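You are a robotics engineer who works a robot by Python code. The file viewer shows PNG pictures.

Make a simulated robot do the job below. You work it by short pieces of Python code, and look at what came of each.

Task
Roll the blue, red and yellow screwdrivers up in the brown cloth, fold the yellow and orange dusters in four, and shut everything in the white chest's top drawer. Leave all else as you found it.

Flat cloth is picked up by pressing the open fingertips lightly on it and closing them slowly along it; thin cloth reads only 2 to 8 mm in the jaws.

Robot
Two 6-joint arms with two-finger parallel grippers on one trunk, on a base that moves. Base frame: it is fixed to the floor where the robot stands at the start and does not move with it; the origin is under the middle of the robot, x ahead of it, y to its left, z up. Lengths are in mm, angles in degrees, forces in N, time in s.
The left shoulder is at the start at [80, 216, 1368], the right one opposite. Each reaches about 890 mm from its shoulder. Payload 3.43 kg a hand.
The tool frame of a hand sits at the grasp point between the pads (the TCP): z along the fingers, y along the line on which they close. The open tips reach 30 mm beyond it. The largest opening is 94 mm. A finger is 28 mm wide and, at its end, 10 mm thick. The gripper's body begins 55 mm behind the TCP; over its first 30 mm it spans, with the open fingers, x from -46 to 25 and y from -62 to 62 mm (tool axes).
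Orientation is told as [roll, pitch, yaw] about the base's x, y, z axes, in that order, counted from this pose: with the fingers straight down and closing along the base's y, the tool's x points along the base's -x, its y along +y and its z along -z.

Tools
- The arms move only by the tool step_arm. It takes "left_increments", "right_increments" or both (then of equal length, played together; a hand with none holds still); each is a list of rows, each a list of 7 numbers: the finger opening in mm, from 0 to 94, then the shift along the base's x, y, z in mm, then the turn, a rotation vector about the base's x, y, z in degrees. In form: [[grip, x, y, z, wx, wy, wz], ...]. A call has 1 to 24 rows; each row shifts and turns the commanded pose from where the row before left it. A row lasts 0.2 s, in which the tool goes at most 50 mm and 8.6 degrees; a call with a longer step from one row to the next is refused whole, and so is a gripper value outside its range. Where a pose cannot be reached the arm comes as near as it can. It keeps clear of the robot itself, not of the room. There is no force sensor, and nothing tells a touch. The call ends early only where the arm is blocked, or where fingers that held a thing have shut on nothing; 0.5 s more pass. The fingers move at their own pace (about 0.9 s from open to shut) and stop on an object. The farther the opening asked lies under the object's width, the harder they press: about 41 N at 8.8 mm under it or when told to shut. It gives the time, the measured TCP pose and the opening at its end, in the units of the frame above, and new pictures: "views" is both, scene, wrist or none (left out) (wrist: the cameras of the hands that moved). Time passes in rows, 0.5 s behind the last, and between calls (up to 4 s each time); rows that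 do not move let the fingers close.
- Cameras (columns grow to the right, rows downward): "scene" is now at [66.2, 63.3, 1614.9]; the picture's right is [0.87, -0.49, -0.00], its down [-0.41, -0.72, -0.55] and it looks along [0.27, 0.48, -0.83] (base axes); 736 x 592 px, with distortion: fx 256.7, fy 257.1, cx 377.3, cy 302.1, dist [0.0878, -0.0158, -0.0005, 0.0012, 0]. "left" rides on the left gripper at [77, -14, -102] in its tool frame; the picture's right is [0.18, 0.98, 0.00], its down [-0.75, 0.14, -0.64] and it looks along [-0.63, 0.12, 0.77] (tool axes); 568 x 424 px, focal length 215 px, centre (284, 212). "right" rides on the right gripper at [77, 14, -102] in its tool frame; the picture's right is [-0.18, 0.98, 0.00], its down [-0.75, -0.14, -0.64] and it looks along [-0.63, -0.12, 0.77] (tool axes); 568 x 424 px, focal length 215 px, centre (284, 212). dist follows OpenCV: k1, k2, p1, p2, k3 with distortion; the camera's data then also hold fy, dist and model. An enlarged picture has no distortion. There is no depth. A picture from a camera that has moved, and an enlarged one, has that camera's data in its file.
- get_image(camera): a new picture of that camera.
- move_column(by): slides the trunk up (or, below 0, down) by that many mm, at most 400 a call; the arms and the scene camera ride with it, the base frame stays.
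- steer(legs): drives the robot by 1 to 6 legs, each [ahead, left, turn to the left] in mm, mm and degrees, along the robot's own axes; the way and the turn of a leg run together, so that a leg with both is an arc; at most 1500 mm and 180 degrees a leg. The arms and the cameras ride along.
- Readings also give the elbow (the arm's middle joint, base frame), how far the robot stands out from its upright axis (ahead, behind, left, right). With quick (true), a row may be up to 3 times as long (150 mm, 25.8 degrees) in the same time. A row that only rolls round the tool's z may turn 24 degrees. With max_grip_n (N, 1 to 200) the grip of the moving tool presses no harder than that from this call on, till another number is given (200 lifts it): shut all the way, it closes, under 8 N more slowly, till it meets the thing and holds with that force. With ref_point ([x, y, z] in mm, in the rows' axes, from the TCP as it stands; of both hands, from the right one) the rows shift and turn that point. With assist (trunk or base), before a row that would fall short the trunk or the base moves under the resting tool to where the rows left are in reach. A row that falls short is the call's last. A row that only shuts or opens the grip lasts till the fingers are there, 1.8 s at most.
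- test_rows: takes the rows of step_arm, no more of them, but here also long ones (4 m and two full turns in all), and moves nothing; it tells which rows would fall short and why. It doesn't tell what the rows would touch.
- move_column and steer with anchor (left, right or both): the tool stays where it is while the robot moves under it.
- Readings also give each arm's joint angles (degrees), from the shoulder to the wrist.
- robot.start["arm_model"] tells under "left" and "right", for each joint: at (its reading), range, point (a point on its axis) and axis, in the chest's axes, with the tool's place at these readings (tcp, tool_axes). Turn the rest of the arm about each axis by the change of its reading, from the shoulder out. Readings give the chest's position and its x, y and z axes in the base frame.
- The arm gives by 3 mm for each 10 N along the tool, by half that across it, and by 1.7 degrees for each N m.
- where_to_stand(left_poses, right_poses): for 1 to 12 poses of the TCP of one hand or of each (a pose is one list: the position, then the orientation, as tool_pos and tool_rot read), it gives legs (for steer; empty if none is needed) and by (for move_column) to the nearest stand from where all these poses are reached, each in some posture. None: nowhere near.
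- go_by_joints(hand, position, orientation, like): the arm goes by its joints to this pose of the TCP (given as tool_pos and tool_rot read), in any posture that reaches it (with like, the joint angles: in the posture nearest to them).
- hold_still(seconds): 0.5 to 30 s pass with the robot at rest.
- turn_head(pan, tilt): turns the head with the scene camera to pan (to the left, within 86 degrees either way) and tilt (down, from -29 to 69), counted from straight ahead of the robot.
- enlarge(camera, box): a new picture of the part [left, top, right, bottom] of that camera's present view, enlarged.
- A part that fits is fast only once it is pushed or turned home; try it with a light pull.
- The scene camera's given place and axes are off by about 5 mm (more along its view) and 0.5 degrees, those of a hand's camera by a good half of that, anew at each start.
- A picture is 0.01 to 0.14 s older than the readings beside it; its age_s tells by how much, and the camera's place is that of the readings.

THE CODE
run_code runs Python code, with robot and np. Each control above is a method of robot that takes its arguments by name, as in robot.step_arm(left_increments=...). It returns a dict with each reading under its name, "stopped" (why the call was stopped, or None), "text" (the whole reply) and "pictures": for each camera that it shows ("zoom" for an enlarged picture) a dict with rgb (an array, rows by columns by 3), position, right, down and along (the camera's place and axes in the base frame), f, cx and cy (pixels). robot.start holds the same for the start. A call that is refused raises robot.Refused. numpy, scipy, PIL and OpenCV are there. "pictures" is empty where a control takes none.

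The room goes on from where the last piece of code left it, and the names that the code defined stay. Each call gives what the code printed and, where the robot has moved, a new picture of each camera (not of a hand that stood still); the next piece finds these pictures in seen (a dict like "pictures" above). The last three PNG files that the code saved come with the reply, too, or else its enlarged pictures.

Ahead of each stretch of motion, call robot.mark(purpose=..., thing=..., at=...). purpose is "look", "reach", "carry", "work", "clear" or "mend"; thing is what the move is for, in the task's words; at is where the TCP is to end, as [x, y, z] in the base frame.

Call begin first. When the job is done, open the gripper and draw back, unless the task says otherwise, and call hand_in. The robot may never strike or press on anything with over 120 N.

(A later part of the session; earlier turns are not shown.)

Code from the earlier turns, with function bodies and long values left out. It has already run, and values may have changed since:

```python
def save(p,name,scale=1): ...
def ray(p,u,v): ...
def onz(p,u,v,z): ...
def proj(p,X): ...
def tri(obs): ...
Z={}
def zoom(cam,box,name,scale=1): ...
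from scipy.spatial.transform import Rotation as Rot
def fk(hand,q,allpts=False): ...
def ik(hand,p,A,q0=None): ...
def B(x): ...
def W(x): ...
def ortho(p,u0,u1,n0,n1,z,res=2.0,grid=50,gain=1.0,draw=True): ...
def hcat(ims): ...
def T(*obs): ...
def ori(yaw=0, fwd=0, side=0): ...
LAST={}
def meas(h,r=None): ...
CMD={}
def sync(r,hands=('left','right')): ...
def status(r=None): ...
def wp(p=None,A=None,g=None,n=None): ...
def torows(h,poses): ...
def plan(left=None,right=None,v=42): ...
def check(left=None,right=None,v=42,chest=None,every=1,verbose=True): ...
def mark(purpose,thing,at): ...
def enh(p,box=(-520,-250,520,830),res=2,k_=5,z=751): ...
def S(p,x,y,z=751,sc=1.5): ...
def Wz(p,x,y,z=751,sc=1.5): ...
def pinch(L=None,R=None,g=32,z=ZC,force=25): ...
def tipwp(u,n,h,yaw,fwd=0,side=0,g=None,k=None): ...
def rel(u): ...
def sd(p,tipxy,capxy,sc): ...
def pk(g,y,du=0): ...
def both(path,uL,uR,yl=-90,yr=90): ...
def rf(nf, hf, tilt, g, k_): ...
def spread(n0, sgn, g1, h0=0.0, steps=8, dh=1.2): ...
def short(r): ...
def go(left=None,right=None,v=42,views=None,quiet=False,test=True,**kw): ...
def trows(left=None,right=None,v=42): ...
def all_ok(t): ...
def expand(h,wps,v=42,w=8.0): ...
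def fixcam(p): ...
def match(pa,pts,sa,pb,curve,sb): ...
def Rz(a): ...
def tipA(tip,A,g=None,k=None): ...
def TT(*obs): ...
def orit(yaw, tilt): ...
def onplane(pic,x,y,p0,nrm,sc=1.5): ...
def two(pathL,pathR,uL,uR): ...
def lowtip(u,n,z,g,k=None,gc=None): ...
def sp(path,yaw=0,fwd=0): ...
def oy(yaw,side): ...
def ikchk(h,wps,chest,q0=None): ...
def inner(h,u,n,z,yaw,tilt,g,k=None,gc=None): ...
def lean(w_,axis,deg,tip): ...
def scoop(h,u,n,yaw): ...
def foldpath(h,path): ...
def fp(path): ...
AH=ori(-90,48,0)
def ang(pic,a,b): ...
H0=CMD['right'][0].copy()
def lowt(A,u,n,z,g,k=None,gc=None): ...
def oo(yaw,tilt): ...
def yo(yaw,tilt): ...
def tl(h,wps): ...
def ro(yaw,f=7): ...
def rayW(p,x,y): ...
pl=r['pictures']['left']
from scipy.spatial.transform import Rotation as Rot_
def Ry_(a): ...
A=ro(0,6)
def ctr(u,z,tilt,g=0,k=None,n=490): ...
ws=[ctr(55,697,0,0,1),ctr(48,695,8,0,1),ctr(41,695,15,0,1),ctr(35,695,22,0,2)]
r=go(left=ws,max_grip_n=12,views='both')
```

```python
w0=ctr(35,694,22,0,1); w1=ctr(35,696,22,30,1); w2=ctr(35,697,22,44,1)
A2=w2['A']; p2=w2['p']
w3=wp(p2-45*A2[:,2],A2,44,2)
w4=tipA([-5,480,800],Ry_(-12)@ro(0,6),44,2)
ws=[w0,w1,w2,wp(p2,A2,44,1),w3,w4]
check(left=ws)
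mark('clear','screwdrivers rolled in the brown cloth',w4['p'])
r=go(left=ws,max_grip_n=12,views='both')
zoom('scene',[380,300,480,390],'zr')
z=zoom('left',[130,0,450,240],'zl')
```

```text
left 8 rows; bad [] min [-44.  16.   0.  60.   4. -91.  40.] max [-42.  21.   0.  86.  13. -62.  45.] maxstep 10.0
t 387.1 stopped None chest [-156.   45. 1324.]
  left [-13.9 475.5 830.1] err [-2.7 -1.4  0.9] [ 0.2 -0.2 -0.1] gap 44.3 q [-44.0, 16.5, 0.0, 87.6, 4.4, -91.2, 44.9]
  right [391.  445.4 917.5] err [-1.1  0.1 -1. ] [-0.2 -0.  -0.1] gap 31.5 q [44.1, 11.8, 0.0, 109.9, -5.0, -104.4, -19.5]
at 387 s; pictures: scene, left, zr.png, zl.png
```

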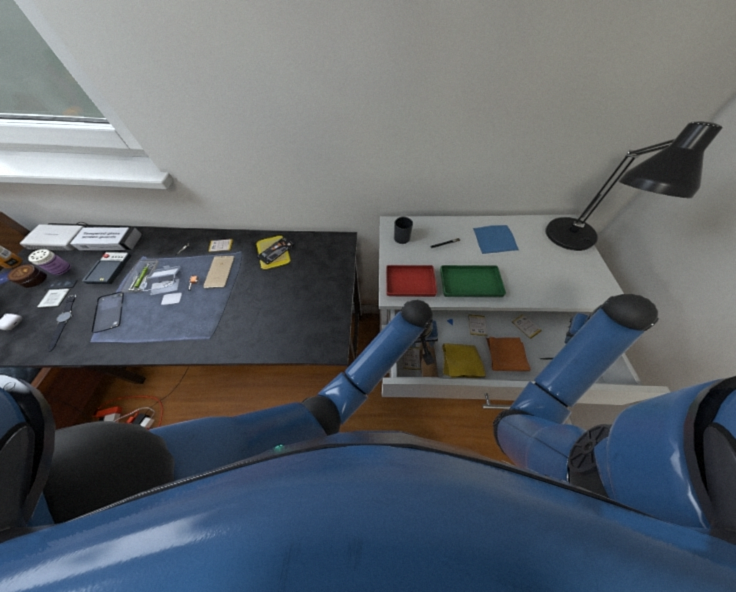

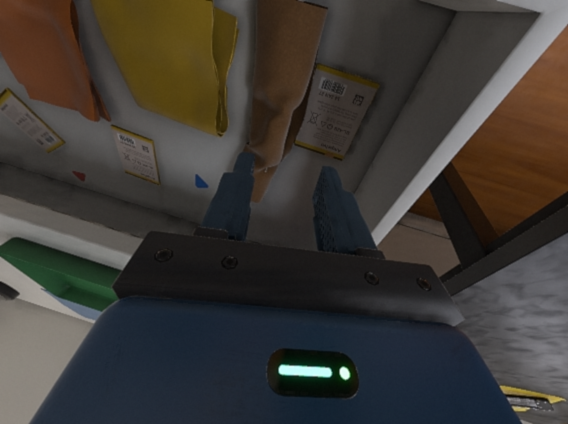

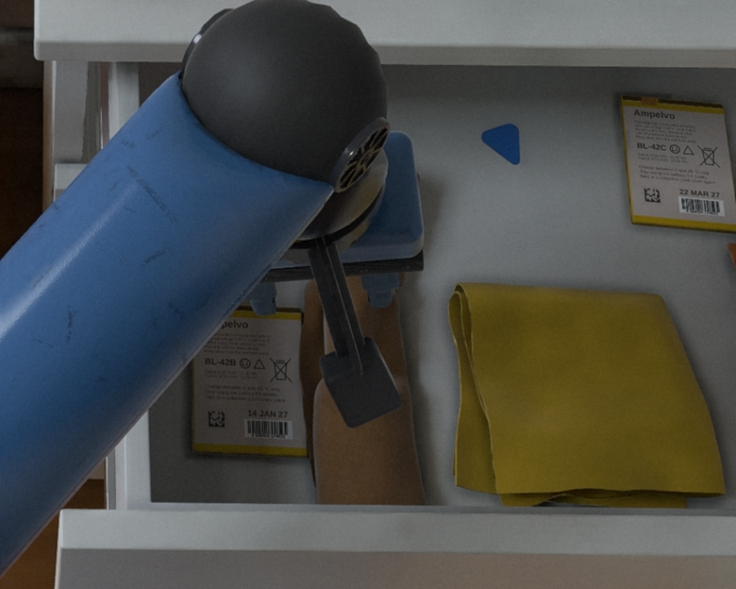

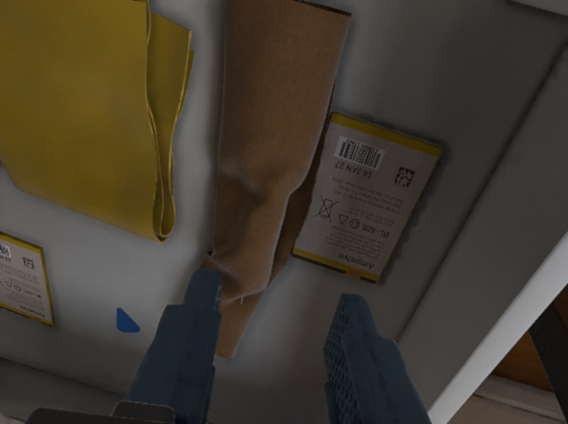

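```python
z=zoom('left',[225,120,305,210],'zl2')
print(AH, H0)
HO=np.array([228.7,291.5,744.3])
pre=HO-42*AH[:,2]
print(pre, CMD['right'])
print({k:v for k,v in LAST.items() if 'elbow' in k or 'stand' in k or 'out' in k})
```

```text
[[-1.  -0.   0. ]
 [-0.   0.7  0.7]
 [-0.   0.7 -0.7]] [230.1 551.5 744.3]
[228.7 260.3 772.4] [array([392. , 445.3, 918.5]), array([[-0.4, -0.9,  0.3],
       [-0.9,  0.5,  0.2],
       [-0.3, -0.2, -1. ]]), 32.0]
{'left_elbow': [-118.0, 336.0, 988.0], 'right_elbow': [223.0, 104.0, 977.0], 'stands out': [470.0, 390.0, 350.0, 590.0], "left joints allow a turn about the tool's z of": [210.0, -120.0], "right joints allow a turn about the tool's z of": [190.0, -150.0], 'left hand out of reach, approached as far as the arm can': "row 12 (row 12: the arm would meet the robot's body; short by 44.0 mm and 1.0 degrees)"}
at 387 s; pictures: zl2.png
```

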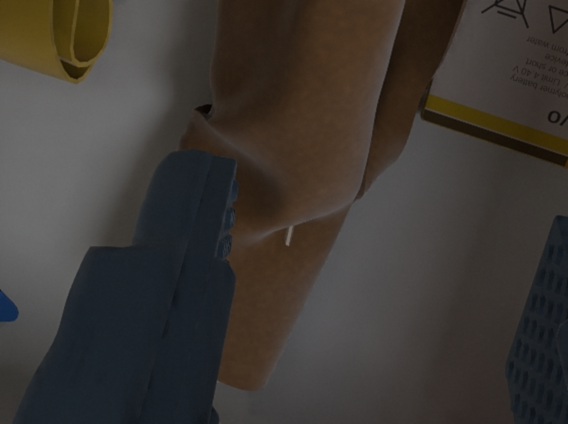

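```python
from scipy.spatial.transform import Slerp
def mixA(A1,A2,s): 
    rv=Rot.from_matrix(A2@A1.T).as_rotvec(); return Rot.from_rotvec(rv*s).as_matrix()@A1
Ar=CMD['right'][1]
rw=[wp([345,350,905],mixA(Ar,AH,0.4),34,4),wp([280,272,860],mixA(Ar,AH,0.8),36,4),wp([240,252,800],AH,36,2),wp(pre,AH,36,1)]
lw=[tipA([-60,470,850],Ry_(-6)@ro(0,6),44,2),tipA([-200,465,857],ro(0,8),44,4),tipA([-370,480,855],ro(0,9),44,5)]
check(left=lw,right=rw)
trows(left=lw,right=rw)
tl('right',rw+[wp(HO,AH,36)]+[wp(HO+[0.3*i,52*i,0],AH,0) for i in range(1,6)])
ikchk('right',rw+[wp(HO,AH,36)]+[wp(HO+[0.3*i,52*i,0],AH,0) for i in range(1,6)],W(LAST['chest position']))
```

```text
left 11 rows; bad [] min [ -43.   -2.    0.   94.   -4. -113.    0.] max [ -1.  16.   0. 122.   2. -99.  44.] maxstep 7.0
right 11 rows; bad [] min [  48.  -28.    0.  111.    1. -106.  -15.] max [ 98.   8.   0. 126.  48. -89.   0.] maxstep 7.0
11 right hand would fall short: row 7, 8, 9, 10, 11 (row 7: the arm would meet the robot's body; short by 23.0 mm and 7.0 degrees; the last pose is in reach with the trunk moved by 50.0 mm; with assist the robot looks for a place from which the rows are in reach)
Traceback (most recent call last):
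  File "code202", line 9, in <module>
    tl('right',rw+[wp(HO,AH,36)]+[wp(HO+[0.3*i,52*i,0],AH,0) for i in range(1,6)])
    ~~^^^^^^^^^^^^^^^^^^^^^^^^^^^^^^^^^^^^^^^^^^^^^^^^^^^^^^^^^^^^^^^^^^^^^^^^^^^^
  File "code178", line 3, in tl
    print(robot.test_rows(**{h+'_increments':torows(h,ps)})['text'][:400])
                                             ~~~~~~^^^^^^
  File "code15", line 37, in torows
    rows.append([float(np.clip(g2,0,94))]+[float(x) for x in B(p2-p)]+[float(x) for x in np.degrees(B(Rot.from_matrix(A2@A.T).as_rotvec()))])
                                                               ~~^~
TypeError: unsupported operand type(s) for -: 'list' and 'list'
at 387 s; pictures: scene
```

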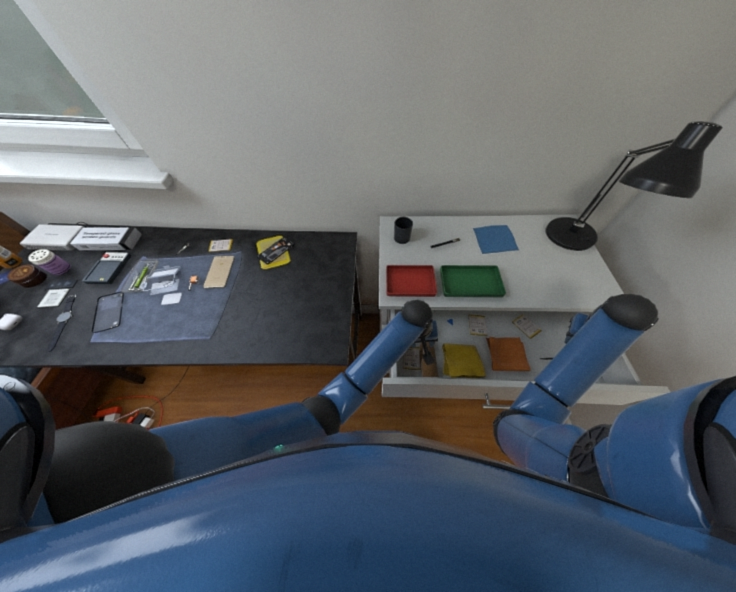

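```python
def tst(h,wps):
    ps=expand(h,wps)
    t=robot.test_rows(**{h+'_increments':torows(h,ps[:24])})['text']; return len(ps),t[:230]
for uu in (229,251,275):
  for tilt in (48,40,32):
    A_=ori(-90,tilt,0); bar=HO+11*AH[:,2]; H_=bar-11*A_[:,2]; H_[0]=uu
    pre_=H_-42*A_[:,2]
    rw=[wp([385,350,900],mixA(Ar,A_,0.4),34,4),wp([335,275,850],mixA(Ar,A_,0.8),36,4),wp(pre_+[15,-4,15],A_,36,2),wp(pre_,A_,36,1),wp(H_,A_,36,2)]
    print(uu,tilt,tst('right',rw))
```

```text
229 48 (14, "right hand would fall short: row 9, 10, 11, 12, 13, 14 (row 9: the arm would meet the robot's body; short by 22.0 mm and 3.0 degrees; the last pose is in reach with the trunk moved by 150.0 mm; with assist the robot looks for a pl")
229 40 (14, "right hand would fall short: row 9, 10, 11, 12, 13, 14 (row 9: the arm would meet the robot's body; short by 21.0 mm and 3.0 degrees; no clear posture reaches the last pose from here; it does with the base 0.0 mm ahead and 100.0 t")
229 32 (14, "right hand would fall short: row 9, 10, 11, 12, 13, 14 (row 9: the arm would meet the robot's body; short by 19.0 mm and 3.0 degrees; no clear posture reaches the last pose from here; it does with the base 0.0 mm ahead and 100.0 t")
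251 48 (13, "right hand would fall short: row 9, 10, 11, 12, 13 (row 9: the arm would meet the robot's body; short by 30.0 mm and 5.0 degrees; the last pose is in reach with the trunk moved by 150.0 mm; with assist the robot looks for a place ")
251 40 (13, "right hand would fall short: row 9, 10, 11, 12, 13 (row 9: the arm would meet the robot's body; short by 30.0 mm and 5.0 degrees; the last pose is in reach with the trunk moved by 150.0 mm; with assist the robot looks for a place ")
251 32 (13, "right hand would fall short: row 9, 10, 11, 12, 13 (row 9: the arm would meet the robot's body; short by 27.0 mm and 5.0 degrees; no clear posture reaches the last pose from here; it does with the base 0.0 mm ahead and 100.0 to th")
275 48 (13, "right hand would fall short: row 9, 10, 11, 12, 13 (row 9: the arm would meet the robot's body; short by 17.0 mm and 4.0 degrees; the last pose is in reach with the trunk moved by 100.0 mm; with assist the robot looks for a place ")
275 40 (13, "right hand would fall short: row 9, 10, 11, 13 (row 9: the arm would meet the robot's body; short by 19.0 mm and 4.0 degrees; the last pose is in reach with the trunk moved by 150.0 mm; with assist the robot looks for a place from")
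275 32 (13, "right hand would fall short: row 9, 10, 11, 12, 13 (row 9: the arm would meet the robot's body; short by 15.0 mm and 3.0 degrees; the last pose is in reach with the trunk moved by 150.0 mm; with assist the robot looks for a place ")
at 387 s; pictures: scene
```

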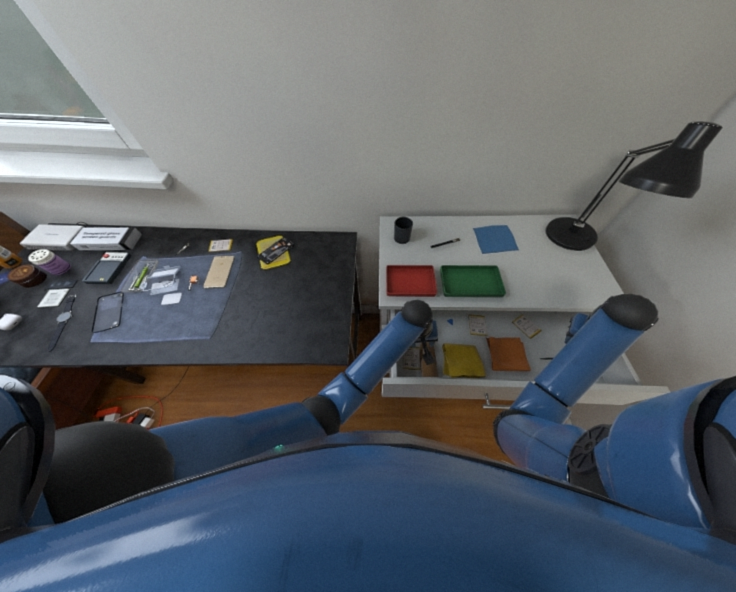

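```python
def AHs(tilt,sw):
    A_=ori(-90,tilt,0)
    for s_ in (1,-1):
        A2=A_@Rot.from_rotvec([0,np.radians(s_*sw),0]).as_matrix()
        if A2[0,2]<=1e-9: return A2
bar=HO+11*AH[:,2]
print('bar',bar)
for uu in (251,275):
  for tilt,sw in ((48,15),(48,25),(48,35),(55,25)):
    A_=AHs(tilt,sw); b_=bar.copy(); b_[0]=uu; H_=b_-8*A_[:,2]
    pre_=H_-42*A_[:,2]
    rw=[wp([405,350,900],mixA(Ar,A_,0.4),34,4),wp([375,278,850],mixA(Ar,A_,0.8),36,4),wp(pre_+[18,-6,18],A_,36,2),wp(pre_,A_,36,1),wp(H_,A_,36,2),wp(H_+[1,260,0],A_,36,6)]
    print(uu,tilt,sw,tst('right',rw))
```

```text
bar [228.7 299.7 736.9]
251 48 15 (20, "right hand would fall short: row 12, 13, 14, 15, 16, 17, 18, 19, 20 (row 12: the arm would meet the robot's body; short by 8.0 mm and 0.0 degrees; another posture of the arm reaches the last pose; with assist the robot looks for a")
251 48 25 (20, 'right hand would fall short: row 6, 8 (row 6: joint 5 at its end (1 is at the shoulder); short by 8.0 mm and 3.0 degrees; another posture of the arm reaches the last pose; with assist the robot looks for a place from which the row')
251 48 35 (20, 'right hand would fall short: row 4, 5, 6, 7, 8 (row 4: joint 5 at its end (1 is at the shoulder); short by 17.0 mm and 6.0 degrees; another posture of the arm reaches the last pose; with assist the robot looks for a place from whi')
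251 55 25 (20, 'right hand would fall short: row 7, 8 (row 7: joint 5 at its end (1 is at the shoulder); short by 8.0 mm and 3.0 degrees; another posture of the arm reaches the last pose; with assist the robot looks for a place from which the row')
275 48 15 (19, 'every row is in reach')
275 48 25 (19, 'right hand would fall short: row 6, 8 (row 6: joint 5 at its end (1 is at the shoulder); short by 8.0 mm and 3.0 degrees; another posture of the arm reaches the last pose; with assist the robot looks for a place from which the row')
275 48 35 (19, 'right hand would fall short: row 4, 5, 6, 7, 8 (row 4: joint 5 at its end (1 is at the shoulder); short by 17.0 mm and 6.0 degrees; another posture of the arm reaches the last pose; with assist the robot looks for a place from whi')
275 55 25 (19, 'right hand would fall short: row 7, 8 (row 7: joint 5 at its end (1 is at the shoulder); short by 8.0 mm and 3.0 degrees; another posture of the arm reaches the last pose; with assist the robot looks for a place from which the row')
at 387 s; pictures: scene
```

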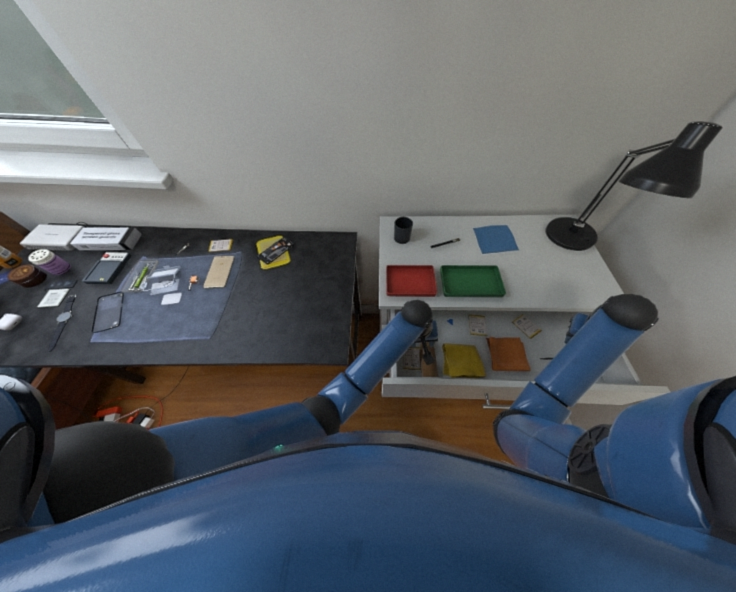

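```python
print('handle left end',S(Z['zd'],310,418,737,1),S(Z['zd'],372,418,737,1),'post',S(Z['zd'],322,412,737,1),S(Z['zd'],318,388,737,1))
AG=AHs(48,20); b_=bar.copy(); b_[0]=268; HG=b_-8*AG[:,2]; preG=HG-42*AG[:,2]
A15=AHs(48,12)
rw=[wp([395,350,900],mixA(Ar,A15,0.4),34,4),wp([355,276,848],mixA(Ar,A15,0.82),36,4),wp(preG+[16,-8,20],AHs(48,17),36,2),wp(preG,AG,36,1)]
print(tst('right',rw+[wp(HG,AG,36,2),wp(HG+[1,260,0],AG,36,6)]))
check(left=lw,right=rw); trows(left=lw,right=rw)
# clearance of fingers / body from the front panel (outer face n=340, top z=815) and bar
def hull(p,A,g):
    pts=[]
    for x in (-14,14):
        for y in (-g/2-12,g/2+12):
            for z_ in (30,0): pts.append(p+A@np.array([x,y,z_]))
    for x in (-46,25):
        for y in (-62,62):
            for z_ in (-55,-85): pts.append(p+A@np.array([x,y,z_]))
    pts.append(p+A@np.array([77,14,-102]))
    return np.array(pts)
for p,A_,g in expand('right',rw+[wp(HG,AG,36,2)]):
    h_=hull(p,A_,g)
    d=np.hypot(np.maximum(0,np.maximum(340-h_[:,1],h_[:,1]-360)),np.maximum(0,h_[:,2]-815))
    print(p.round(0),'panel clr',d.min().round(0))
h_=hull(HG+[0,260,0],AG,12); print('slab clr',np.hypot(np.maximum(0,580-h_[:,1]),np.maximum(0,np.maximum(825-h_[:,2],h_[:,2]-850))).min())
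```

```text
handle left end [162.  304.5 737. ] [238.7 304.8 737. ] post [178.4 311.6 737. ] [179.6 340.5 737. ]
(19, 'every row is in reach')
left 11 rows; bad [] min [ -43.   -2.    0.   94.   -4. -113.    0.] max [ -1.  16.   0. 122.   2. -99.  44.] maxstep 7.0
right 11 rows; bad [] min [  49.   -9.    0.   94.    2. -110.  -17.] max [  93.   10.    0.  113.   47. -106.   -0.] maxstep 6.0
11 every row is in reach
[393. 421. 914.] panel clr 79.0
[394. 398. 909.] panel clr 62.0
[394. 374. 905.] panel clr 53.0
[395. 350. 900.] panel clr 47.0
[385. 332. 887.] panel clr 38.0
[375. 313. 874.] panel clr 35.0
[365. 294. 861.] panel clr 39.0
[355. 276. 848.] panel clr 35.0
[328. 266. 818.] panel clr 29.0
[301. 257. 788.] panel clr 39.0
[285. 265. 768.] panel clr 31.0
[278. 279. 755.] panel clr 16.0
[271. 294. 742.] panel clr 1.0
slab clr 17.04563432396474
at 387 s; pictures: scene
```

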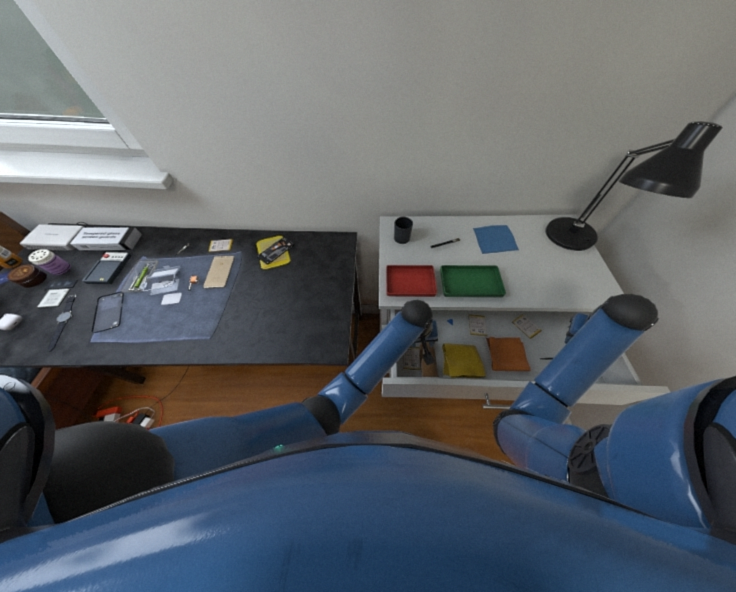

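```python
HG=b_-13*AG[:,2]; preG=HG-40*AG[:,2]
rw=[wp([395,350,903],mixA(Ar,A15,0.4),32,4),wp([355,274,850],mixA(Ar,A15,0.82),32,4),wp(preG+[16,-6,18],AHs(48,17),32,2),wp(preG,AG,32,1)]
print(tst('right',rw+[wp(HG,AG,32,2),wp(HG+[1,260,0],AG,32,6)]))
mark('reach',"white chest's top drawer handle",HG)
r=go(left=lw,right=rw,max_grip_n=40,views='both')
zoom('scene',[385,305,545,415],'zd')
```

```text
(19, 'every row is in reach')
t 389.8 stopped None chest [-156.   45. 1324.]
  left [-371.5  474.5  885.1] err [-1.5 -0.8  0.5] [-0.1 -0.2  0.1] gap 44.3 q [-0.1, -1.9, 0.0, 121.9, 0.3, -111.1, 0.1]
  right [284.5 263.5 769.3] err [-1.6  0.8 -1. ] [0.2 0.1 0. ] gap 31.5 q [91.4, -8.6, 0.0, 93.9, 46.7, -107.8, -4.4]
at 390 s; pictures: scene, right, left, zd.png
```

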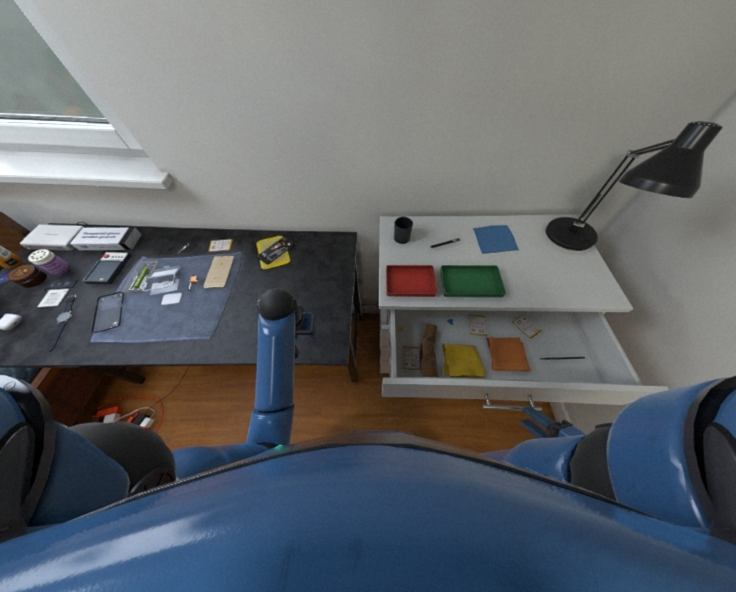

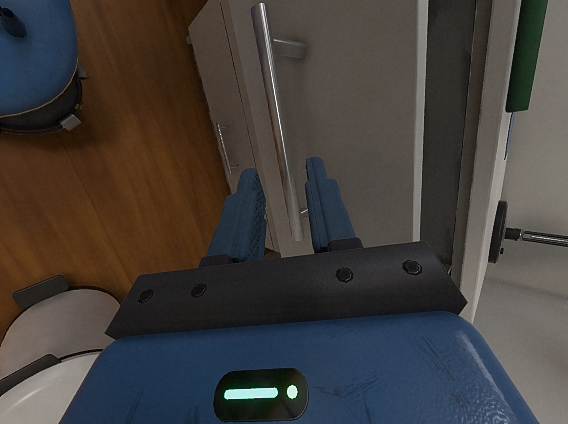

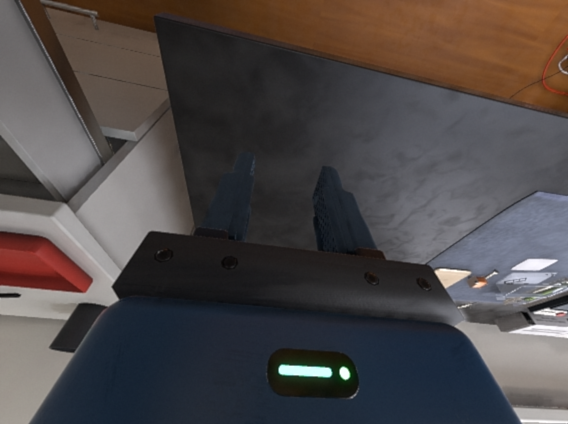

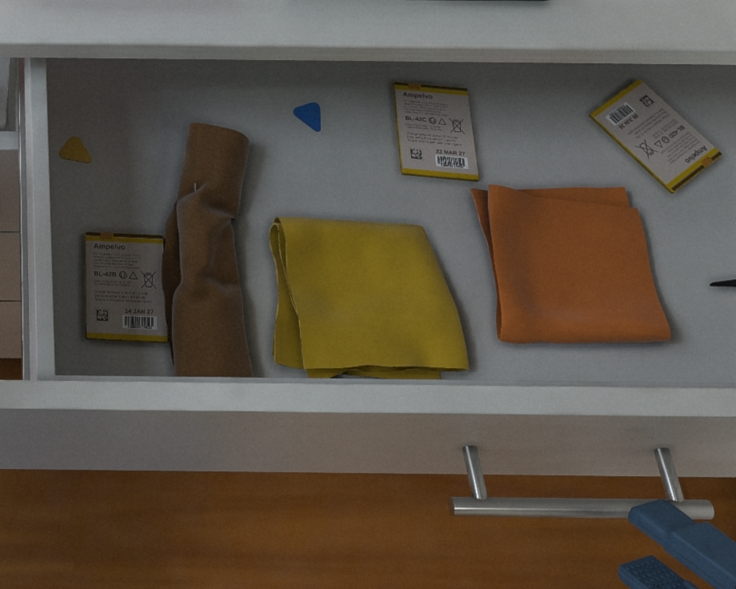

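```python
pr=r['pictures']['right']
for x,y in ((259,8),(278,125),(297,235)): print(Wz(pr,x,y,737,1))
zd=Z['zd']
for x,y in ((455,507),(712,510)): print(S(zd,x,y,737,1))
print('roll',S(zd,192,125,695,1),S(zd,248,138,695,1),S(zd,175,375,700,1),S(zd,250,375,700,1))
zoom('scene',[400,315,480,385],'zr')
```

```text
[168.4 300.9 737. ]
[238.4 299.7 737. ]
[329.4 299.6 737. ]
[163.1 303.9 737. ]
[328.  302.8 737. ]
roll [ 28.5 600.9 695. ] [ 72.  589.5 695. ] [ -3.5 398.8 700. ] [ 49.8 399.  700. ]
at 390 s; pictures: zr.png
```

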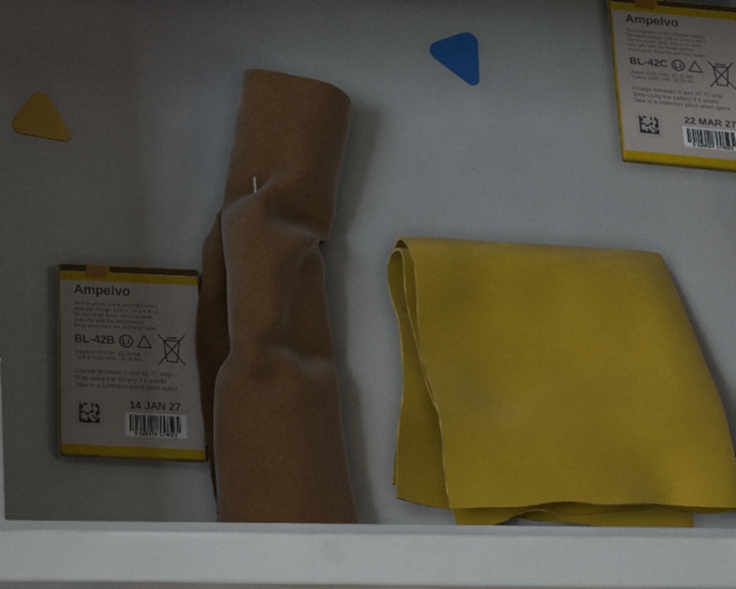

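```python
mark('reach',"white chest's top drawer handle",HG)
r=go(right=[wp(HG,AG,29,2),wp(HG,AG,0,1)],max_grip_n=40)
if not (7<LAST['right_gripper_opening' if 'right_gripper_opening' in LAST else [k for k in LAST if k.startswith('right') and 'open' in k][0]]<17): print('CHECK GAP')
print([k for k in LAST if k.startswith('right')])
```

```text
t 391.1 stopped None chest [-157.   45. 1324.]
  left [-372.   474.7  884.9] err [-2.  -0.6  0.3] [-0.1 -0.2  0.1] gap 44.3 q [-0.2, -1.9, 0.0, 121.9, 0.2, -111.0, 0.2]
  right [270.  291.3 745.2] err [-2.4  0.7  0.1] [ 0.3  0.2 -0. ] gap 11.8 q [85.9, -9.7, 0.0, 90.4, 47.6, -100.7, -3.9]
Traceback (most recent call last):
  File "code209", line 3, in <module>
    if not (7<LAST['right_gripper_opening' if 'right_gripper_opening' in LAST else [k for k in LAST if k.startswith('right') and 'open' in k][0]]<17): print('CHECK GAP')
                                                                                   ~~~~~~~~~~~~~~~~~~~~~~~~~~~~~~~~~~~~~~~~~~~~~~~~~~~~~~~~~~^^^
IndexError: list index out of range
at 391 s; pictures: scene, right
```

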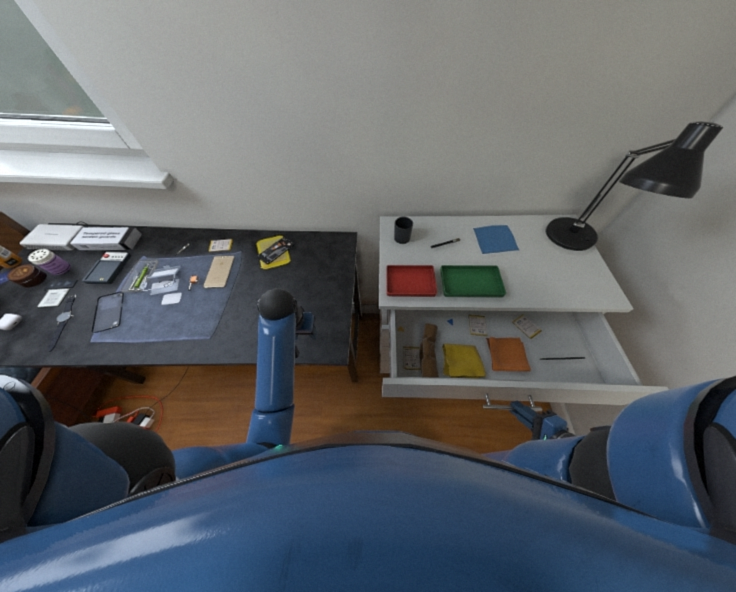

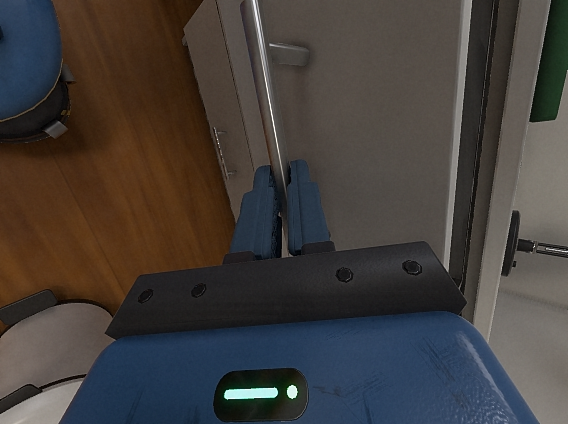

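```python
steps=np.array([4,10,16,21,24,25,25,25,24,22,19,15,11,8,5,4,2.5,1.5]); print(steps.sum())
cum=np.cumsum(steps)
ws=[wp(HG+np.array([1.4*c/260,c,0]),AG,0,1) for c in cum]
mark('work',"white chest's top drawer",ws[-1]['p'])
r=go(right=ws,max_grip_n=40,views='both')
zoom('scene',[365,275,645,415],'zd')
```

```text
262.0
t 395.0 stopped None chest [-157.   45. 1324.]
  left [-372.3  474.6  885.2] err [-2.3 -0.7  0.6] [-0.1 -0.2  0.1] gap 44.3 q [-0.1, -1.9, 0.0, 121.8, 0.2, -111.1, 0.1]
  right [271.8 551.3 744.9] err [-2.  -1.3 -0.2] [ 0.   0.4 -0.1] gap 11.8 q [45.4, 9.6, 0.0, 68.7, 52.7, -68.4, 19.9]
at 395 s; pictures: scene, right, zd.png
```

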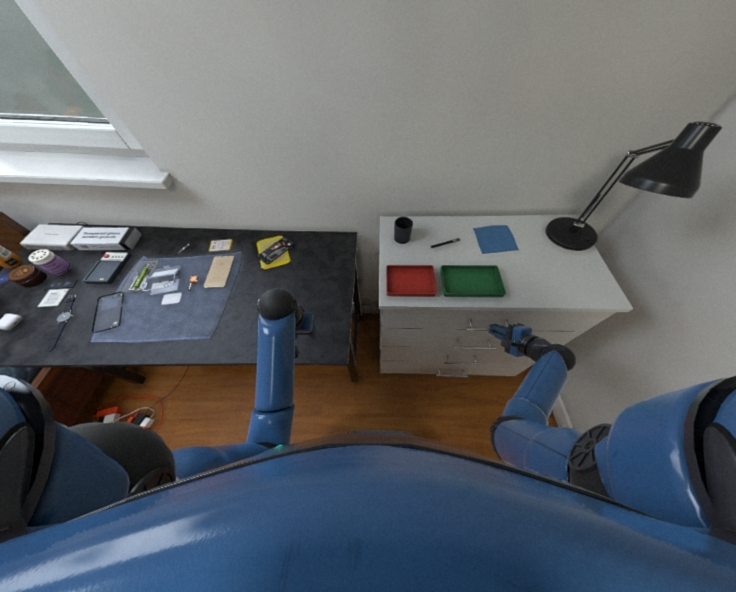

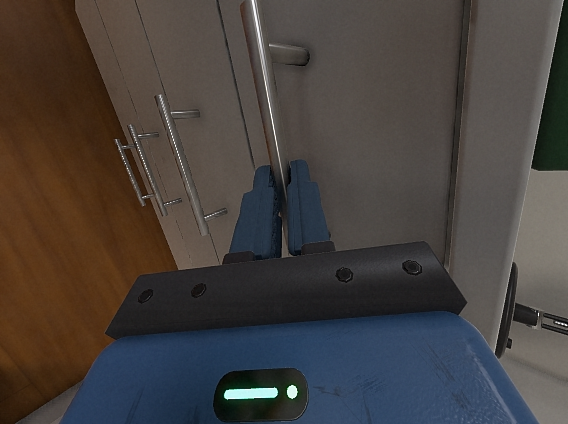

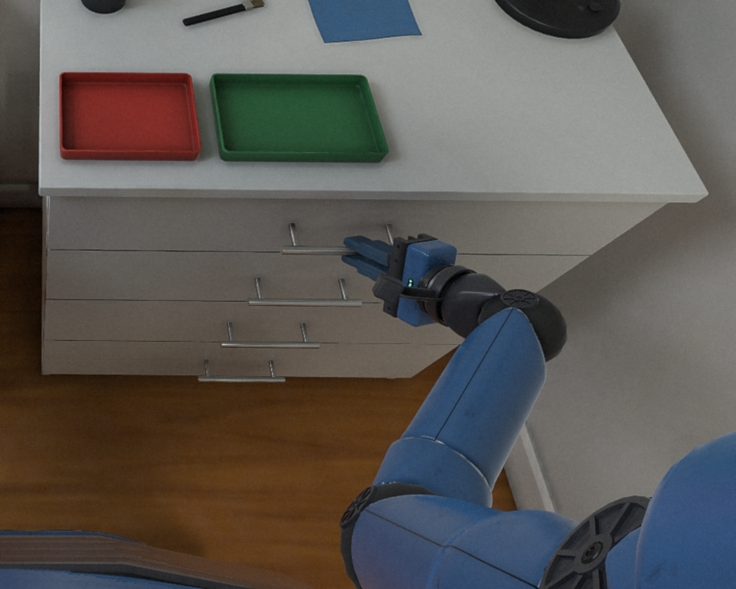

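```python
pe=CMD['right'][0]+np.array([0,-1.5,0])
ws=[wp(pe,AG,30,1),wp(pe,AG,30,1),wp(pe-42*AG[:,2],AG,30,2),wp(pe-42*AG[:,2]+np.array([20,-85,35]),AG,70,3)]
mark('clear',"white chest's top drawer",ws[-1]['p'])
r=go(right=ws,views='both')
zoom('scene',[365,275,565,395],'zd')
zoom('scene',[0,200,380,400],'zt')
```

```text
t 397.3 stopped None chest [-156.   45. 1324.]
  left [-372.3  474.7  885.1] err [-2.3 -0.6  0.5] [-0.1 -0.2  0.1] gap 44.3 q [-0.1, -1.9, 0.0, 121.8, 0.2, -111.1, 0.1]
  right [305.7 436.6 806.3] err [-2.6 -0.2 -0.2] [ 0.1 -0.3  0.3] gap 69.7 q [62.3, 0.5, 0.0, 91.3, 51.0, -89.7, 19.2]
at 397 s; pictures: scene, right, zd.png, zt.png
```

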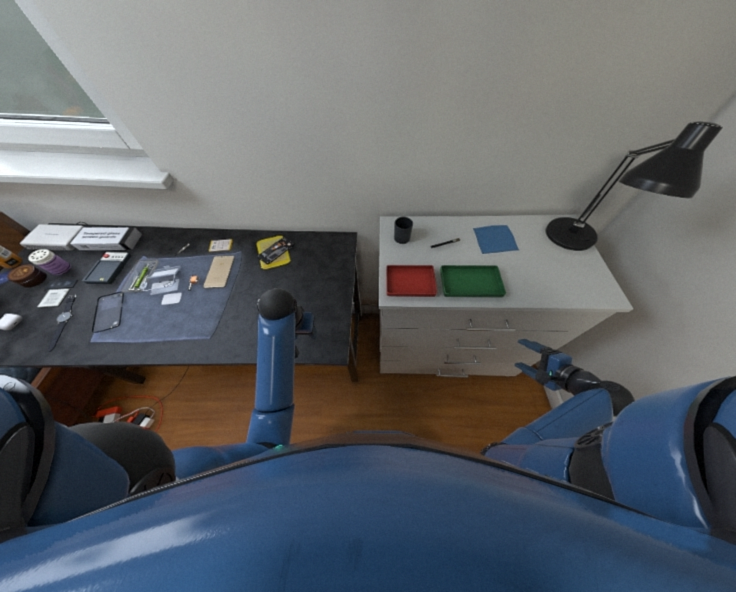

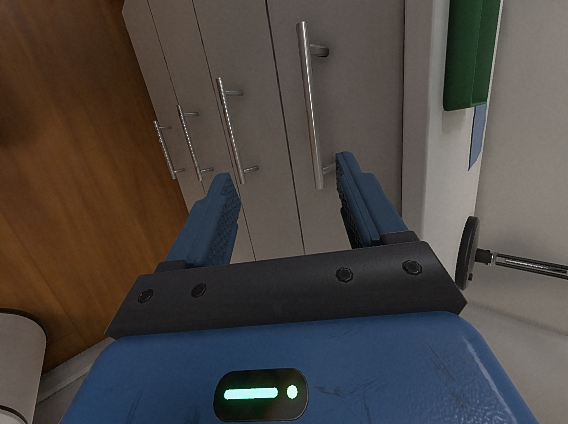

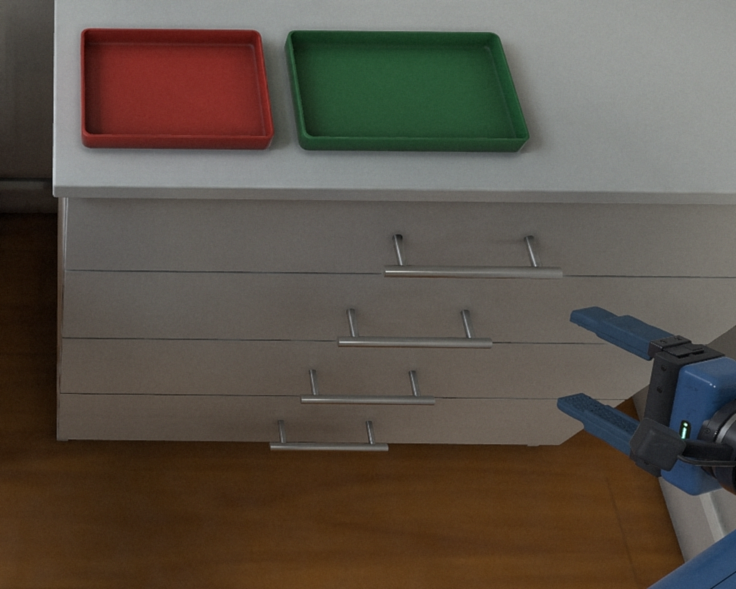

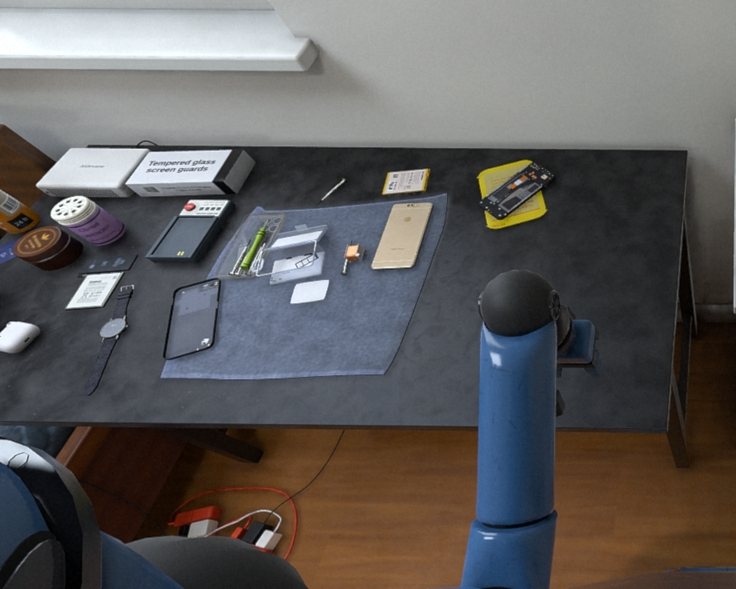

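Request:
hand_in()

```text
Handed in.
```

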